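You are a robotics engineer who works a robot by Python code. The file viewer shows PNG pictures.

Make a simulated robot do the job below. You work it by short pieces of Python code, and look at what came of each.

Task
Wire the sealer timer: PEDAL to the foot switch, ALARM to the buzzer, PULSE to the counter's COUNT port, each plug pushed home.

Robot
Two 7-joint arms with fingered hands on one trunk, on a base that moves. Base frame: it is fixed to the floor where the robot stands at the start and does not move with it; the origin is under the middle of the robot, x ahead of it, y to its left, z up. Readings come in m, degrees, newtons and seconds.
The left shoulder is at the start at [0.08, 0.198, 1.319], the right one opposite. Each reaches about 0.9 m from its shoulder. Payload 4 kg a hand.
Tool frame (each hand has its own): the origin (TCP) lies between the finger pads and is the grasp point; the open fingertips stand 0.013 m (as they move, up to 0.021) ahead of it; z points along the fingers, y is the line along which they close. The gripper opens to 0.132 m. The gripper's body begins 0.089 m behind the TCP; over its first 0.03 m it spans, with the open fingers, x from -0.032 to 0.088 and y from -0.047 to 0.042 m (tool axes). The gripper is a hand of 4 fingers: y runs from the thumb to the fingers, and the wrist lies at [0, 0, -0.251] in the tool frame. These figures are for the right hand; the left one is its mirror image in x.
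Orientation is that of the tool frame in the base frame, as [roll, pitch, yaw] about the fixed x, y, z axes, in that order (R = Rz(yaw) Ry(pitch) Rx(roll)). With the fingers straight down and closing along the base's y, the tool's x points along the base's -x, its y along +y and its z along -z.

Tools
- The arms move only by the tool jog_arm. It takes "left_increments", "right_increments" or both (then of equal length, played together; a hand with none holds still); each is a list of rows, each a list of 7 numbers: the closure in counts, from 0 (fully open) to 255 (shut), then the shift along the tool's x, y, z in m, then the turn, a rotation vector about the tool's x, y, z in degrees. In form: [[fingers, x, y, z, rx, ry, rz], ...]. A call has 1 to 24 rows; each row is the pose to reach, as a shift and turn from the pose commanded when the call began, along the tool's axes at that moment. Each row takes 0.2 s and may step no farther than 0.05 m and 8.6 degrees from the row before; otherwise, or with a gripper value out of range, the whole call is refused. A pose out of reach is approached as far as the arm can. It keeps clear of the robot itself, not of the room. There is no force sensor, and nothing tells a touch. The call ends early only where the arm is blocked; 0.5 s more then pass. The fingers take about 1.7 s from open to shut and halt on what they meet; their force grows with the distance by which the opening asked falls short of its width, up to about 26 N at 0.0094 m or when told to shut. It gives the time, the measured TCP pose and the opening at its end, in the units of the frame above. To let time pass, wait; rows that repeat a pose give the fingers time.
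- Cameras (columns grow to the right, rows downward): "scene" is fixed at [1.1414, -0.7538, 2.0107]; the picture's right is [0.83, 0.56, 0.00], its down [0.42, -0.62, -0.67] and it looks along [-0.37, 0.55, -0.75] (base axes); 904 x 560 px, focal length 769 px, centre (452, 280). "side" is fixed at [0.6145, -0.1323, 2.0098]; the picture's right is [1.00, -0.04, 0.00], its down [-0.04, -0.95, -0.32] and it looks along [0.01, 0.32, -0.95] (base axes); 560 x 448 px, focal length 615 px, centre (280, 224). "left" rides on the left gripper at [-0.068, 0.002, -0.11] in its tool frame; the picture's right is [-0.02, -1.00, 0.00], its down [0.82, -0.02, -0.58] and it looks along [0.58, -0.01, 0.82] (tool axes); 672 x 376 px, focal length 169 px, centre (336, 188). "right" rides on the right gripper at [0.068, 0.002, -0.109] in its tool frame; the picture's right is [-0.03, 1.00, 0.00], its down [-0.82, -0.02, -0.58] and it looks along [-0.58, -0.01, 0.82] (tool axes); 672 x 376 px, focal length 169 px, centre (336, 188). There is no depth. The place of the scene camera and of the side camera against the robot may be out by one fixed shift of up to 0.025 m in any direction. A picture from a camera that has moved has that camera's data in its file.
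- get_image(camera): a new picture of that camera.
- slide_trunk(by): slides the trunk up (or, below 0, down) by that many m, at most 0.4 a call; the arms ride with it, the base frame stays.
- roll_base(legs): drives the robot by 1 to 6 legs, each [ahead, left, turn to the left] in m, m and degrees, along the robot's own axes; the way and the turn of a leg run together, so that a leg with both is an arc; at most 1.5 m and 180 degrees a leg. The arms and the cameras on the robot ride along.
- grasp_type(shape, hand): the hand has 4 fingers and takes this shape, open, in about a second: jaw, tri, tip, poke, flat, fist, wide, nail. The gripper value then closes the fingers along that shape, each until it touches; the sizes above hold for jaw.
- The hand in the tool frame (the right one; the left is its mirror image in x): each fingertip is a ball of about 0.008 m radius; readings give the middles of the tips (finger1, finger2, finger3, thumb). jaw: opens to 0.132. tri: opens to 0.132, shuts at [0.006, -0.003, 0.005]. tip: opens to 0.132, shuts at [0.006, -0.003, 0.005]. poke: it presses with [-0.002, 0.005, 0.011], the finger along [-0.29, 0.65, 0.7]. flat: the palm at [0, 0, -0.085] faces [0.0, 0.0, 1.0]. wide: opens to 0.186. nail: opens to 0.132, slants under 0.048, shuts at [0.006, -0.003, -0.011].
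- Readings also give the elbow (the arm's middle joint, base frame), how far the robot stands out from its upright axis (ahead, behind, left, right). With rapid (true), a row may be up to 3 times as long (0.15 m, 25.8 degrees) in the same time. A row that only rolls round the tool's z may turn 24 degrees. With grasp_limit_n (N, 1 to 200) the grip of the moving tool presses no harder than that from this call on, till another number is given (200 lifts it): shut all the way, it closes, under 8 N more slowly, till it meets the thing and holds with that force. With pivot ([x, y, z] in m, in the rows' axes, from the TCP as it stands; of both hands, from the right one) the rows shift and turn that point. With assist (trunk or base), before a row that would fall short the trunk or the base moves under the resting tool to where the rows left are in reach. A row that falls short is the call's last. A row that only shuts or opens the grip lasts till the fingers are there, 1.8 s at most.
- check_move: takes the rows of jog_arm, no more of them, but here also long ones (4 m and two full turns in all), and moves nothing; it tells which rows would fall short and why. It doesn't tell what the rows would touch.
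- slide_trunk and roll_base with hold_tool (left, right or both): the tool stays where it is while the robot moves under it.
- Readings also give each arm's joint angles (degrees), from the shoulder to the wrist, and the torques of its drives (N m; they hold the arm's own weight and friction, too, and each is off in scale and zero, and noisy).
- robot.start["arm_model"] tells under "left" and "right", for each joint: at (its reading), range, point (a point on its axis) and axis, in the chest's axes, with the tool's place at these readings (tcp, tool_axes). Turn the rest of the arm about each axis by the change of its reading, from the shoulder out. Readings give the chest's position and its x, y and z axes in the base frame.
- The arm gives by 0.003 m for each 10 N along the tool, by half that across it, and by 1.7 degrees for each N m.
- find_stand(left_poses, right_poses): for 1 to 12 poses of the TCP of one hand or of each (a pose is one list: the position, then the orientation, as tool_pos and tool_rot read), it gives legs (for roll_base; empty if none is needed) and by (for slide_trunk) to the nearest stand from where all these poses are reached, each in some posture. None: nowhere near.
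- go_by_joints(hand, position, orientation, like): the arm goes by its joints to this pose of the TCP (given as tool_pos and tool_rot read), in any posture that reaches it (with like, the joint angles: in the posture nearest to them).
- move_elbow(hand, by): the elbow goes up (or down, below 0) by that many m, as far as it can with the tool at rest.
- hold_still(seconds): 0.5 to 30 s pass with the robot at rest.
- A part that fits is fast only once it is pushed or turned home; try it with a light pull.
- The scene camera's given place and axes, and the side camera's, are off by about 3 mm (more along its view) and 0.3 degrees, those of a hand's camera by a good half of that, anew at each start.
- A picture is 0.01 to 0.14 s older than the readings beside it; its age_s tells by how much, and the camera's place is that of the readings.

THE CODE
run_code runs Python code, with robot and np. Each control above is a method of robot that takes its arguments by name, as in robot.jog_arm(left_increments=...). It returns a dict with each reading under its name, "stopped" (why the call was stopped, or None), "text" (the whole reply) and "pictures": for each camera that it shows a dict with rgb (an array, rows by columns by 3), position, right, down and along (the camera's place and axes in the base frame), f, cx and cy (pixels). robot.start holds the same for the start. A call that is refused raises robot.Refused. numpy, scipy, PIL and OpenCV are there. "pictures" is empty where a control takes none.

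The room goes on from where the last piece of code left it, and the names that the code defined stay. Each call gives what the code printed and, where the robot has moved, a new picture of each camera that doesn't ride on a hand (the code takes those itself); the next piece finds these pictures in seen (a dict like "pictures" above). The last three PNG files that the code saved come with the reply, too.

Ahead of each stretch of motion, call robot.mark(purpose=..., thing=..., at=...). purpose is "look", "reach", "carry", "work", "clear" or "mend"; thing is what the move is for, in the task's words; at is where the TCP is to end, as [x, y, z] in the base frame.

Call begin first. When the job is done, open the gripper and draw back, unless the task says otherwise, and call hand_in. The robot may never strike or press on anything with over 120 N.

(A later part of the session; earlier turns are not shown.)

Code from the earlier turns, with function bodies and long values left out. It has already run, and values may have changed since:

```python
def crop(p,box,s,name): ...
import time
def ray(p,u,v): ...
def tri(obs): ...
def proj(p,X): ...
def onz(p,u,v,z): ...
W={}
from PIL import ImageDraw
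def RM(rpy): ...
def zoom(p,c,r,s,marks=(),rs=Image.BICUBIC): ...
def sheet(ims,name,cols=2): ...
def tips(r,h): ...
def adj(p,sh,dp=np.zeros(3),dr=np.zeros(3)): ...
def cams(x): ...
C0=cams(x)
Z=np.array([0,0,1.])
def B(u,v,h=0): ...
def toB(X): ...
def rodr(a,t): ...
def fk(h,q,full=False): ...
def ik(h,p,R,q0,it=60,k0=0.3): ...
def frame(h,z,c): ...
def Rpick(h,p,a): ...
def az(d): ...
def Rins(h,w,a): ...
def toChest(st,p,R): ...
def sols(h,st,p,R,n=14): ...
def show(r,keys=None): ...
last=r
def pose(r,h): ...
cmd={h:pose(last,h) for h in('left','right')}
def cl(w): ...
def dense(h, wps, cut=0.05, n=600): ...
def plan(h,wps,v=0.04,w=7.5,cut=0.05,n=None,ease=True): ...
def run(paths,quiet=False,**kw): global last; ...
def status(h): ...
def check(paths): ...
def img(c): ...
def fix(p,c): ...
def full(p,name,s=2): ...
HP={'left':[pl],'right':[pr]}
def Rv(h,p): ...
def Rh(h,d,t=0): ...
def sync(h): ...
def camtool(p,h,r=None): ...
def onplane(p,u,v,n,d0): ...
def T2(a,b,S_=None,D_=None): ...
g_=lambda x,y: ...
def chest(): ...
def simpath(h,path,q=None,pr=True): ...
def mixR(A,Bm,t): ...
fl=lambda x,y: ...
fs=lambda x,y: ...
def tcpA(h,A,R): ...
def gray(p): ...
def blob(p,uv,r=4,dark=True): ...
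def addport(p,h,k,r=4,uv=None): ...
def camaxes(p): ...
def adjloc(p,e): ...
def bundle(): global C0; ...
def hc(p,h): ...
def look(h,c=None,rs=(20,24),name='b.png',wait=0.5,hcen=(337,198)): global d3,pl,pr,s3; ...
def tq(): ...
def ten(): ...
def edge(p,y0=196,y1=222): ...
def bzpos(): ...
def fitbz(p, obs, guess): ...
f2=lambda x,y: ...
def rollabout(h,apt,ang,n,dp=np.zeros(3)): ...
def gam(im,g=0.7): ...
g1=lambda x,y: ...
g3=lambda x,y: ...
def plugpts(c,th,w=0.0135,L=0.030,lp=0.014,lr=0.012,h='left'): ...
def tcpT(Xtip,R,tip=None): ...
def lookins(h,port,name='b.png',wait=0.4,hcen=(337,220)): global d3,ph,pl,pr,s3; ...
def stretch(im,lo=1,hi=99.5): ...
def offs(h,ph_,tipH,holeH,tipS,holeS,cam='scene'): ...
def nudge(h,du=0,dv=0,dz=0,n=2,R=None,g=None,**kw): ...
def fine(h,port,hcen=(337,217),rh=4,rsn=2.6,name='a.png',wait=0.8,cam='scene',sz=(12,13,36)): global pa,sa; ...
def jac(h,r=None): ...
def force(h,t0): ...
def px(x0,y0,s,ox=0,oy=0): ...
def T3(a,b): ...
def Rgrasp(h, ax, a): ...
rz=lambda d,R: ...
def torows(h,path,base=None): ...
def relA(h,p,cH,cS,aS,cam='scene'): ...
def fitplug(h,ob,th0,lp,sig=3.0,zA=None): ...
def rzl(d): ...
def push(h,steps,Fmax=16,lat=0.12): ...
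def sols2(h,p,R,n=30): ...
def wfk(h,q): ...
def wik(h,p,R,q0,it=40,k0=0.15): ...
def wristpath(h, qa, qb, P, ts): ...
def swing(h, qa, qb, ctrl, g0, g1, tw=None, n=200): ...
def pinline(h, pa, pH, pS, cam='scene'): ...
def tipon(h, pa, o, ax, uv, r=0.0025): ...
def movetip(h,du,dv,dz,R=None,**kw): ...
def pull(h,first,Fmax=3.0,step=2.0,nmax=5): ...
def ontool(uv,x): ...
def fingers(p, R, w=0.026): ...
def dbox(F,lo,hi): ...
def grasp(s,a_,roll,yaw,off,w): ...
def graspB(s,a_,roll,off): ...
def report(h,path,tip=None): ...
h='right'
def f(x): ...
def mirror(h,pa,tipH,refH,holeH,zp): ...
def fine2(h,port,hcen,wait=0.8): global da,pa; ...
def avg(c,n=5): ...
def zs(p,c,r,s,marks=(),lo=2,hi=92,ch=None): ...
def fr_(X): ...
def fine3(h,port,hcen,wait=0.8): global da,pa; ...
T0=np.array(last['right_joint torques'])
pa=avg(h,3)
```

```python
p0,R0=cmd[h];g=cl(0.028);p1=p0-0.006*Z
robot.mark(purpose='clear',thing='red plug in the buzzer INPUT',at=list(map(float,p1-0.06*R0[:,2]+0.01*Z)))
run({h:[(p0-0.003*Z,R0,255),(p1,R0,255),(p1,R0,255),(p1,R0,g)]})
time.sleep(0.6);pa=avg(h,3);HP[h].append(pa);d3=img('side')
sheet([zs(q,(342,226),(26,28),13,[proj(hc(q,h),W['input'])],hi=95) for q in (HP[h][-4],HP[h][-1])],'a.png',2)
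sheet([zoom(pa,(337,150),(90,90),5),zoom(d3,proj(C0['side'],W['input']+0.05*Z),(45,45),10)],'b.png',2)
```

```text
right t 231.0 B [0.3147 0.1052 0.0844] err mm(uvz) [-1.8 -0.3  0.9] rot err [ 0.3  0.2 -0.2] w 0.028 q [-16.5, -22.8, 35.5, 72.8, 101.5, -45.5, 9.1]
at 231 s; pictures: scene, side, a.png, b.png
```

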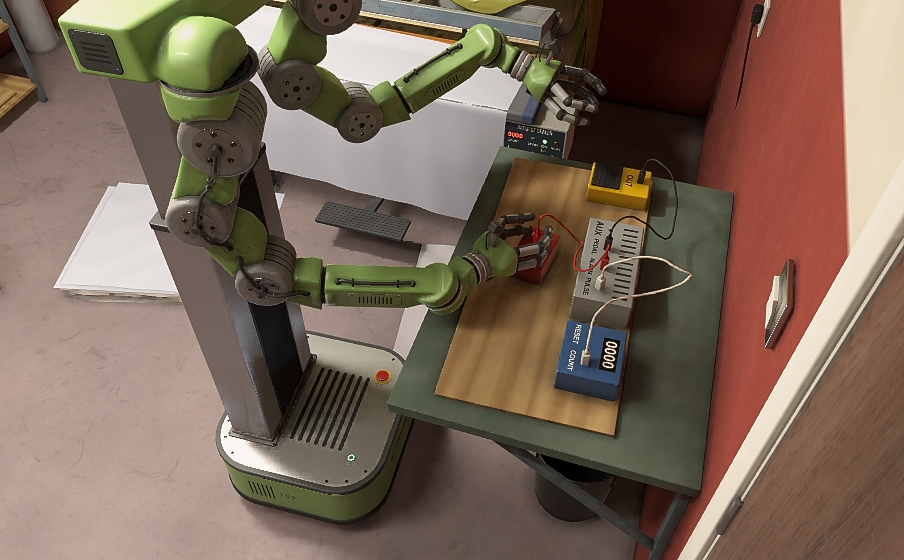

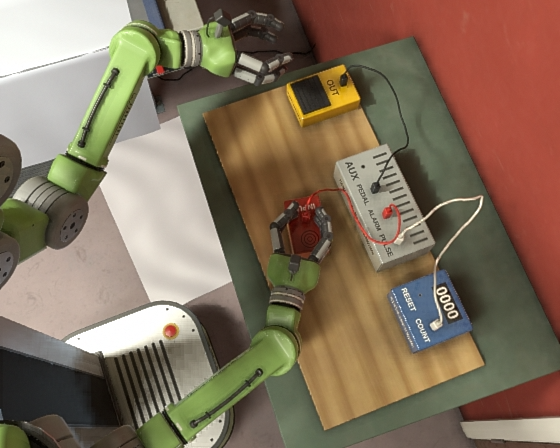

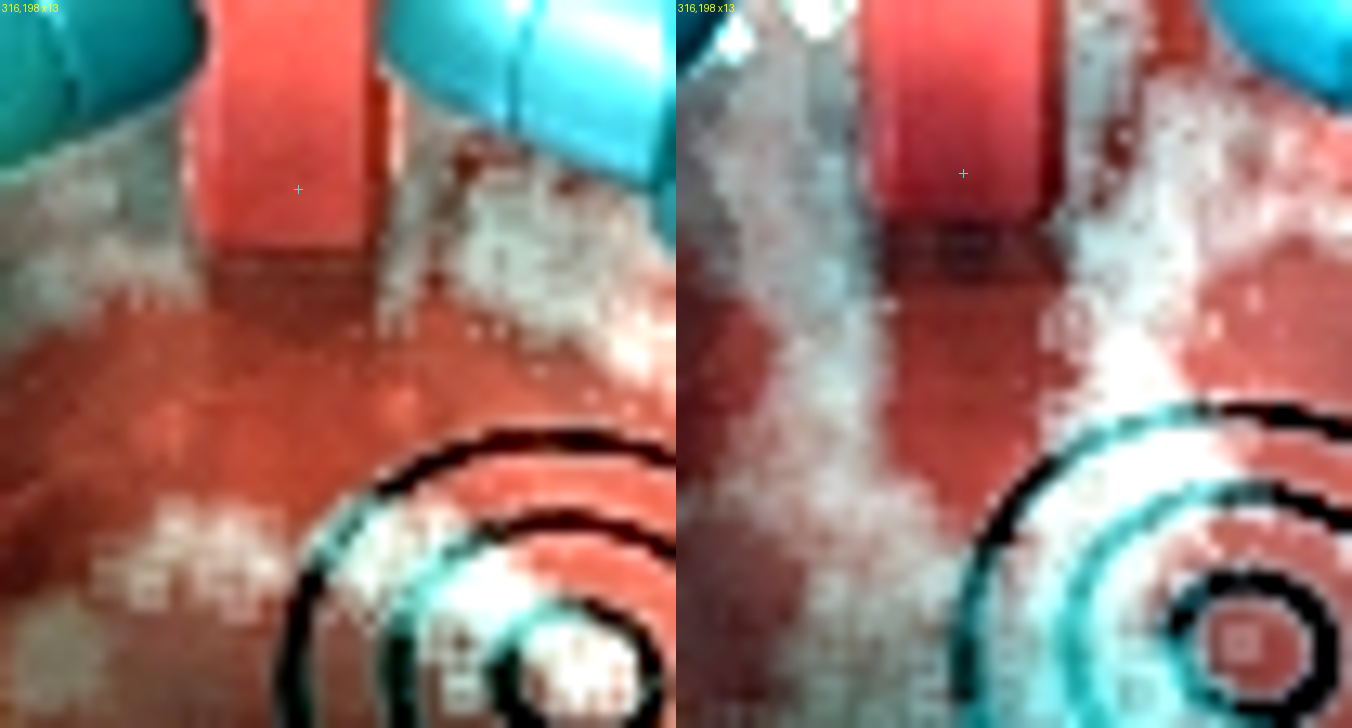

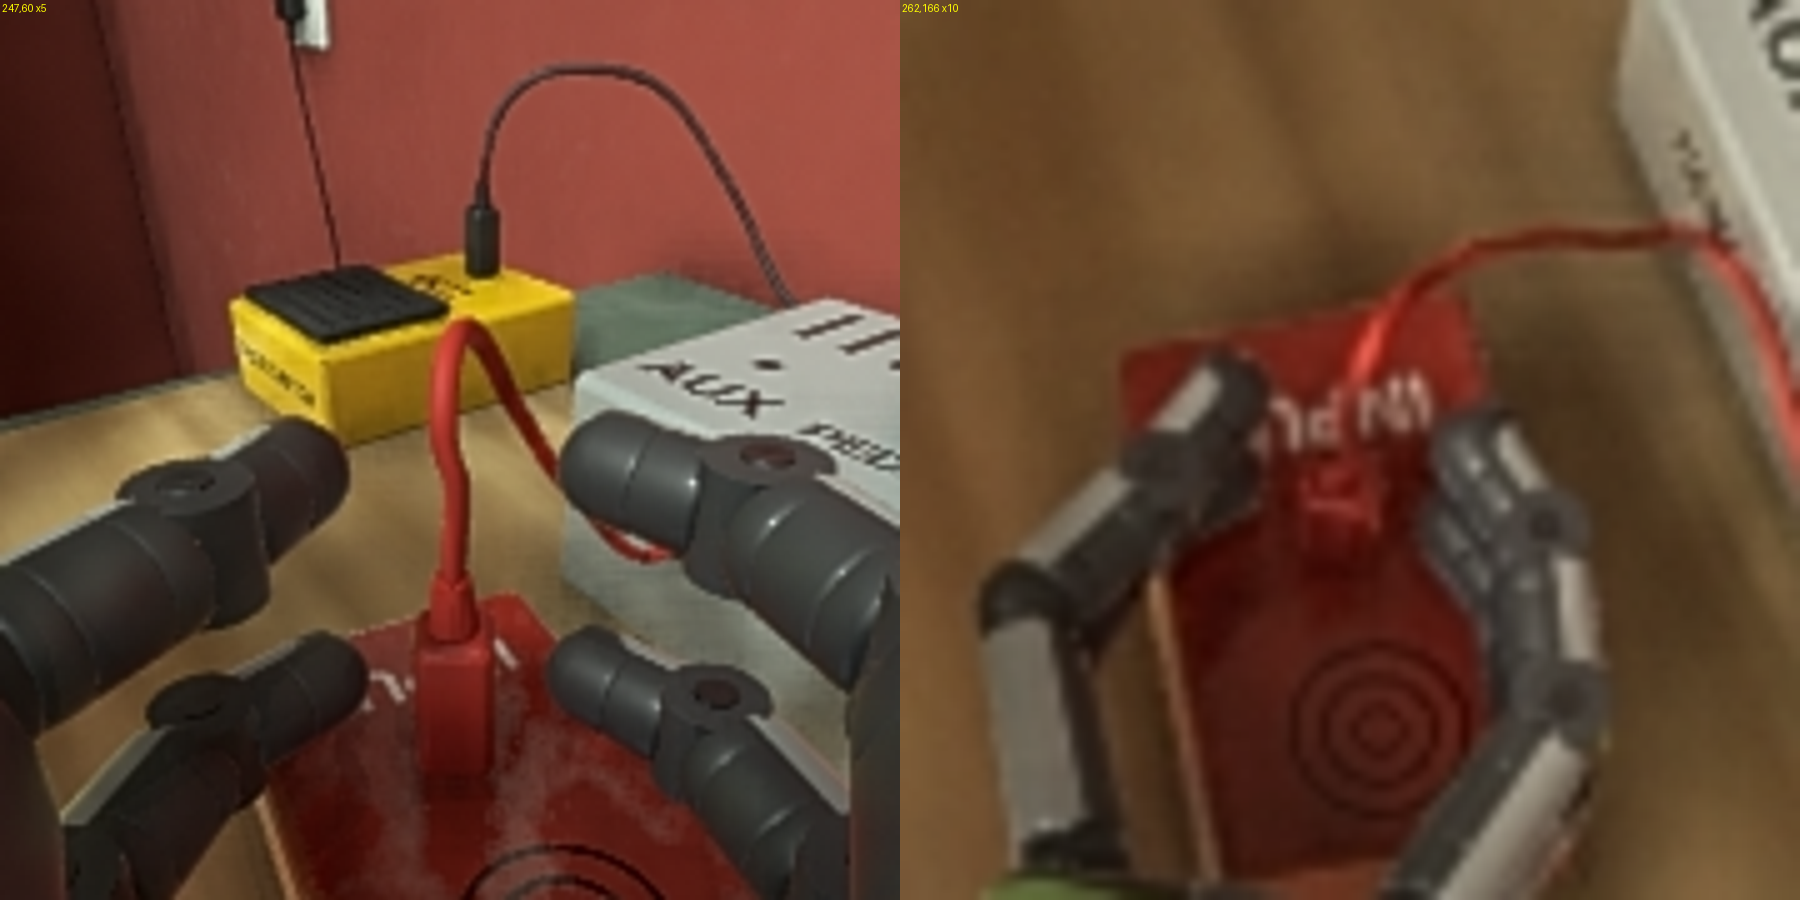

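```python
p0,R0=cmd[h]
pe=B(0.44,0.06,0.19);Re=Rh(h,62,32)
path=plan(h,[(p0-0.04*R0[:,2]+0.008*Z,R0,cl(0.03)),(B(0.385,0.075,0.135),mixR(R0,Re,0.5),cl(0.04)),(pe,Re,cl(0.055))],v=0.03,cut=0.03)
qs=report(h,path);c_,Rc=chest();ev=min(toB(c_+Rc@fk(h,q,True)[3][3])[1] for q in qs);print(ev)
c=robot.check_move(right_increments=torows(h,path));print(c['text'][:60])
if ev>-0.372 and 'every row' in c['text']:
    robot.mark(purpose='clear',thing='red plug in the buzzer INPUT',at=list(map(float,pe)))
    run({h:path})
```

```text
[0.327 0.099 0.087]  wrist [ 0.53 -0.04  0.1 ] [-15 -25  36  75 101 -47  11] elb [ 0.61 -0.33  0.16]
[0.347 0.085 0.095]  wrist [ 0.56 -0.05  0.11] [-11 -29  38  79 100 -52  14] elb [ 0.62 -0.35  0.17]
[0.365 0.08  0.111]  wrist [ 0.57 -0.05  0.15] [ -8 -34  44  83  90 -59  28] elb [ 0.62 -0.36  0.17]
[0.381 0.076 0.13 ]  wrist [ 0.59 -0.05  0.2 ] [ -5 -37  51  86  83 -69  41] elb [ 0.61 -0.36  0.18]
[0.398 0.071 0.148]  wrist [ 0.6  -0.05  0.24] [ -2 -39  56  88  81 -79  51] elb [ 0.61 -0.35  0.19]
[0.416 0.067 0.166]  wrist [ 0.61 -0.04  0.28] [  1 -39  60  90  81 -90  59] elb [ 0.61 -0.34  0.2 ]
[0.434 0.062 0.184]  wrist [ 0.62 -0.04  0.31] [   3  -39   65   91   82 -101   67] elb [ 0.61 -0.33  0.21]
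[0.44 0.06 0.19]  wrist [ 0.63 -0.04  0.32] [   4  -39   66   91   83 -105   70] elb [ 0.61 -0.33  0.21]
-0.35780521686725864
every row is in reach
right fingertips at the last pose, as 
right t 233.1 B [0.4398 0.0594 0.191 ] err mm(uvz) [-0.1 -0.5  1. ] rot err [ 0.1  0.  -0.1] w 0.0534 q [3.4, -42.5, 71.8, 87.3, 82.9, -103.0, 67.4]
at 233 s; pictures: scene, side
```

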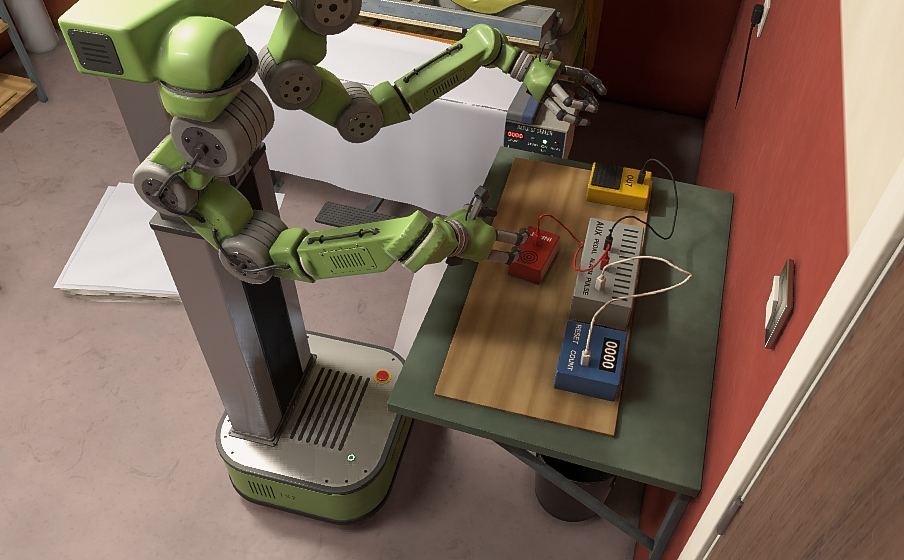

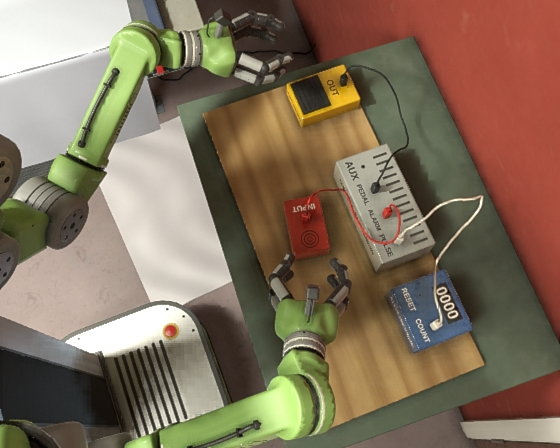

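```python
time.sleep(1.5)
sF=avg('scene',4);dF=avg('side',4);rF=avg('right',3)
def wire(im,p,cam,c,r,s,port,azd,h0=0.001):
    d=ImageDraw.Draw(im);x0,y0=int(round(c[0]-r[0])),int(round(c[1]-r[1]))
    e1,e2=az(azd)*0.0062,az(azd-90)*0.0062
    for hh in(h0,h0+0.030):
        P=[(proj(cam,W[port]+i*e1+j*e2+hh*Z)-[x0,y0])*s for i,j in((1,1),(1,-1),(-1,-1),(-1,1),(1,1))]
        d.line([tuple(x) for x in P],fill=(0,255,255))
    return im
ims=[]
for port,azd in(('out',-8),('pedal',-4),('alarm',-8),('pulse',30),('count',9),('input',56)):
    c=proj(C0['scene'],W[port]+0.016*Z);ims.append(wire(stretch(zoom(sF,c,(14,16),20),1),sF,C0['scene'],c,(14,16),20,port,azd))
sheet(ims,'a.png',3)
full(rF,'b.png',2)
s0=robot.start['pictures']['scene'];d0=robot.start['pictures']['side']
sheet([zoom(s0,(560,290),(180,150),2),zoom(sF,(560,290),(180,150),2),zoom(d0,(340,220),(180,150),2),zoom(dF,(340,220),(180,150),2)],'c.png',2)
```

```text
at 233 s; pictures: a.png, b.png, c.png
```

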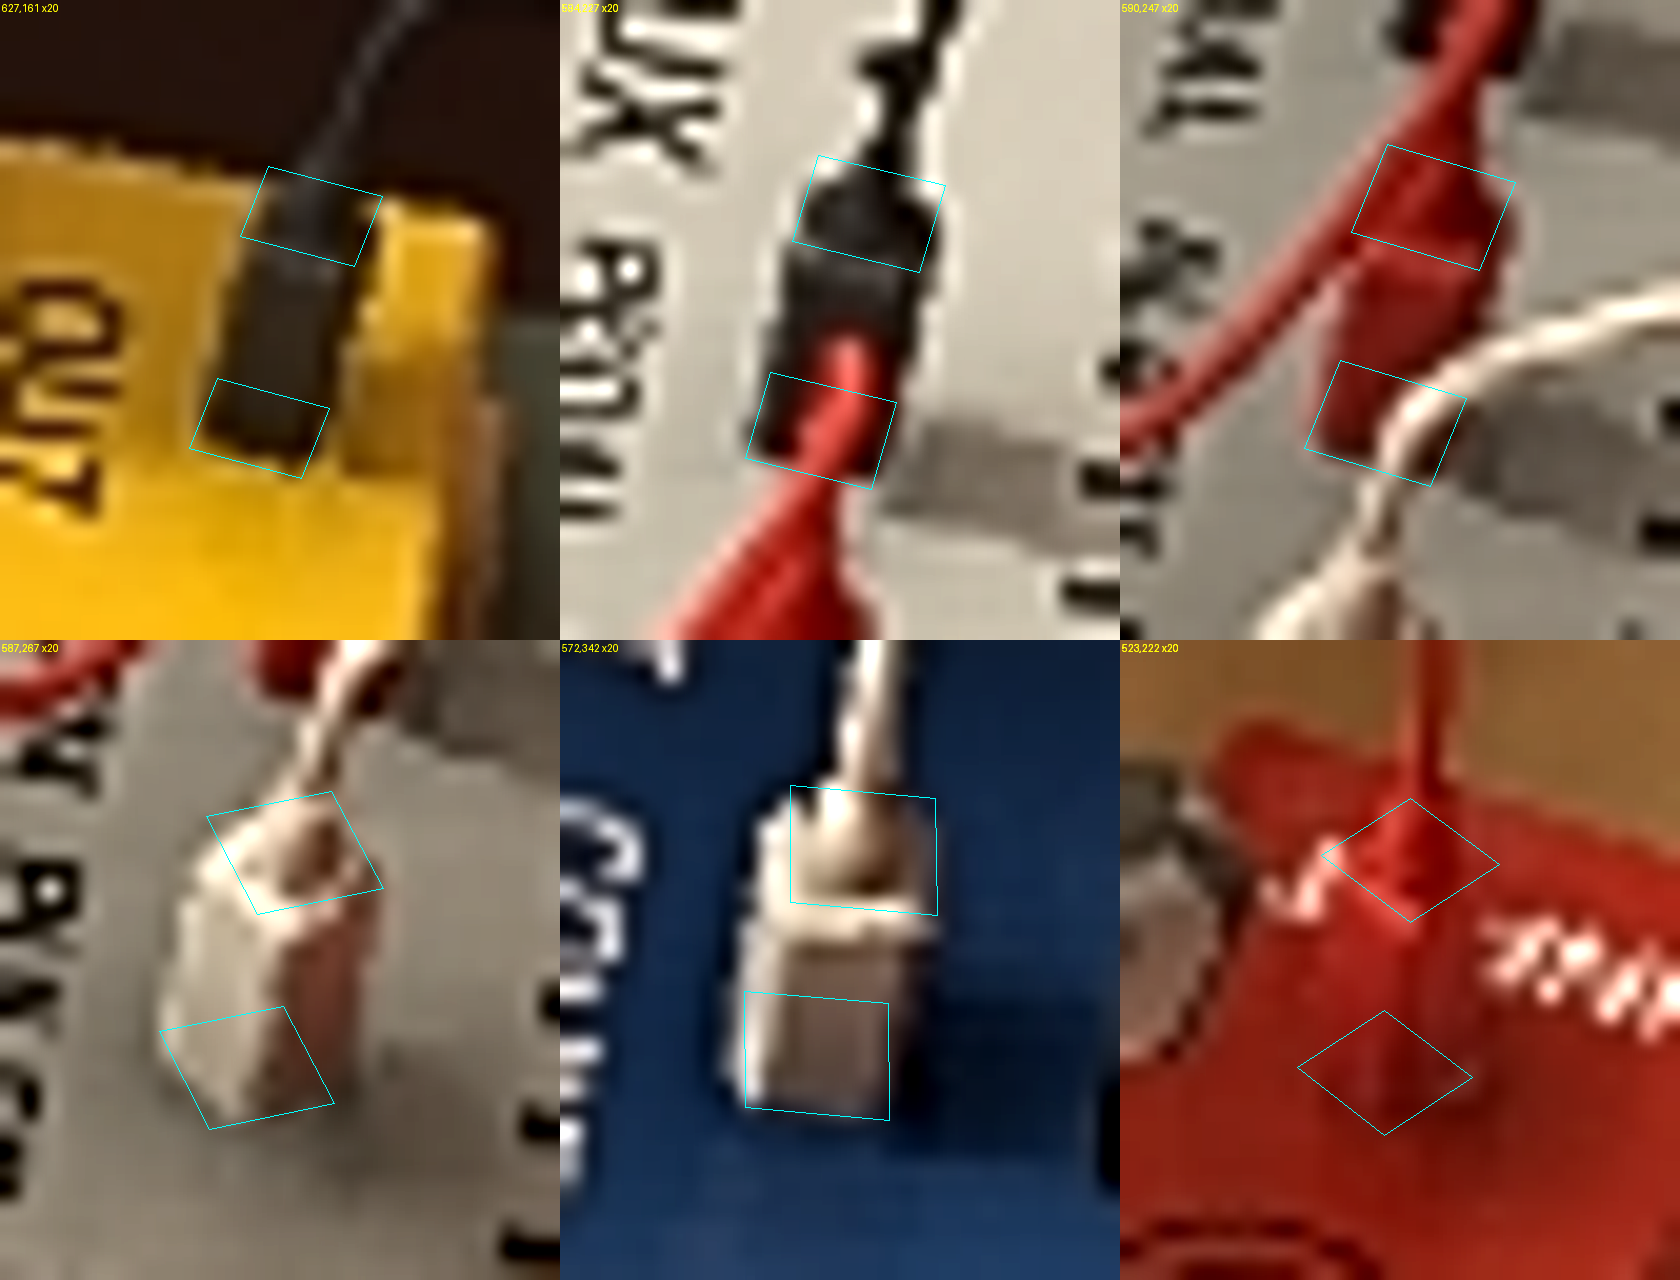

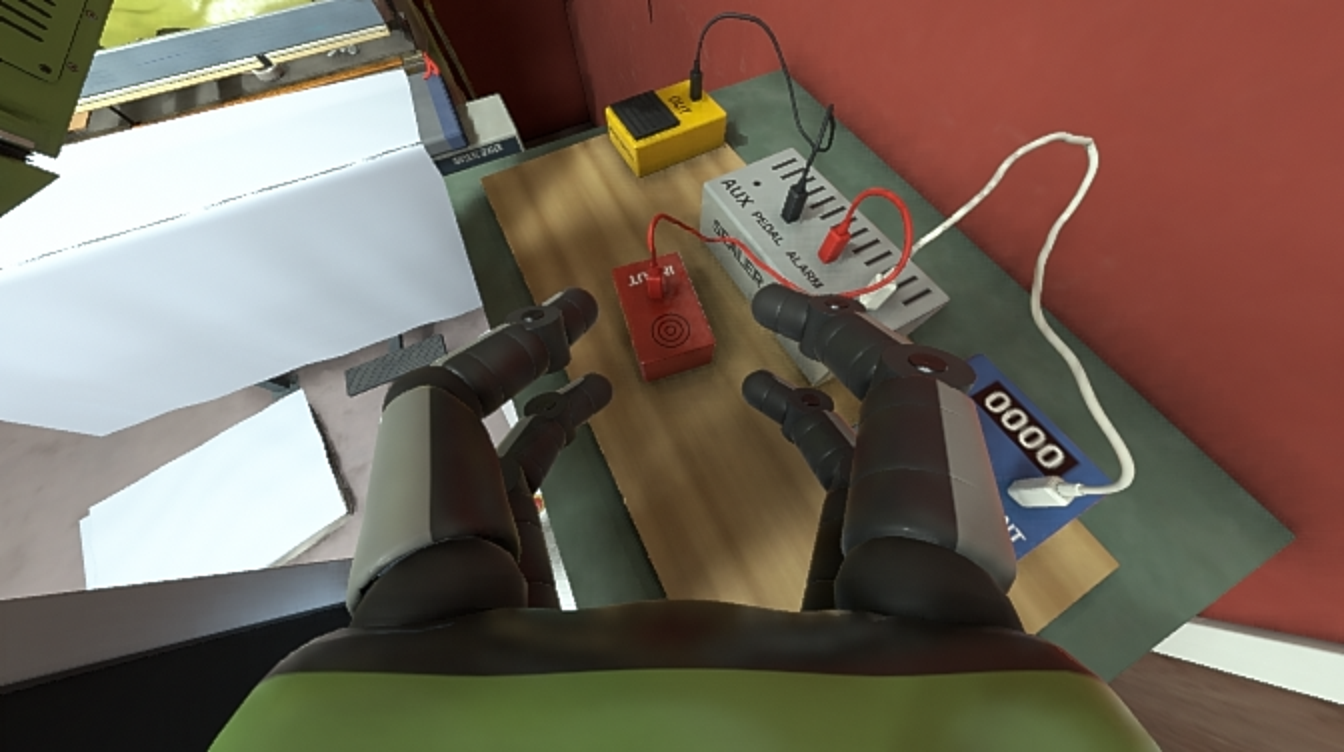

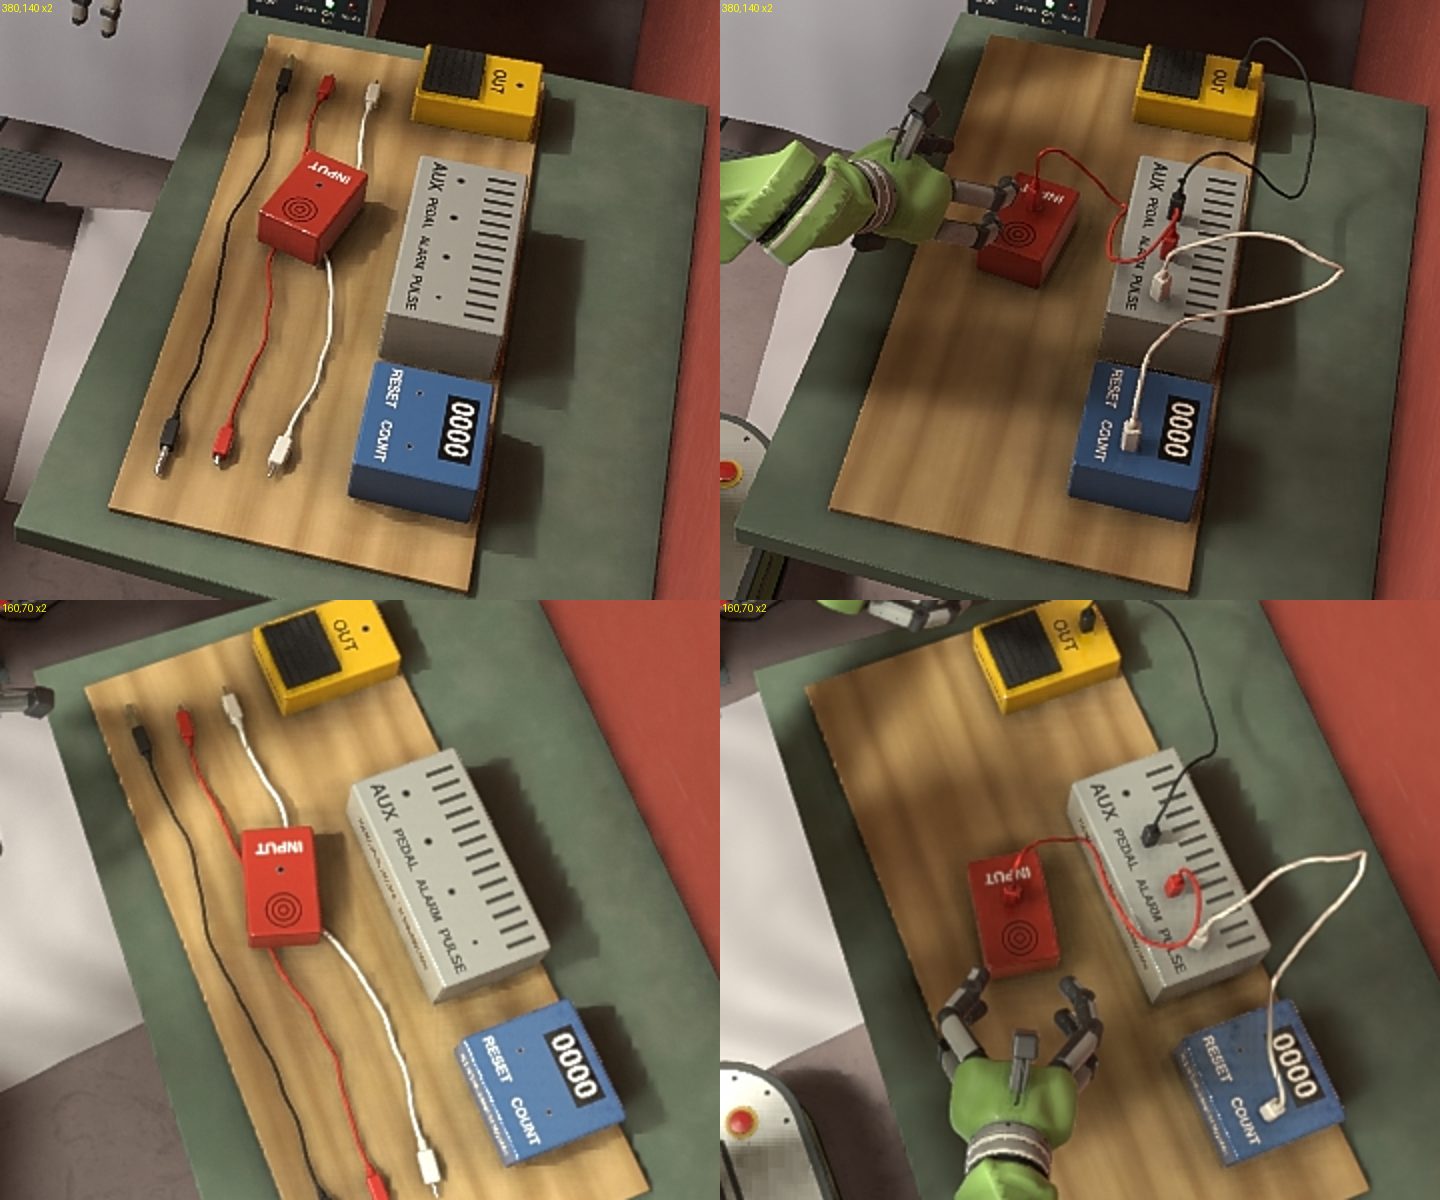

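Request:
hand_in()

```text
Handed in.
```

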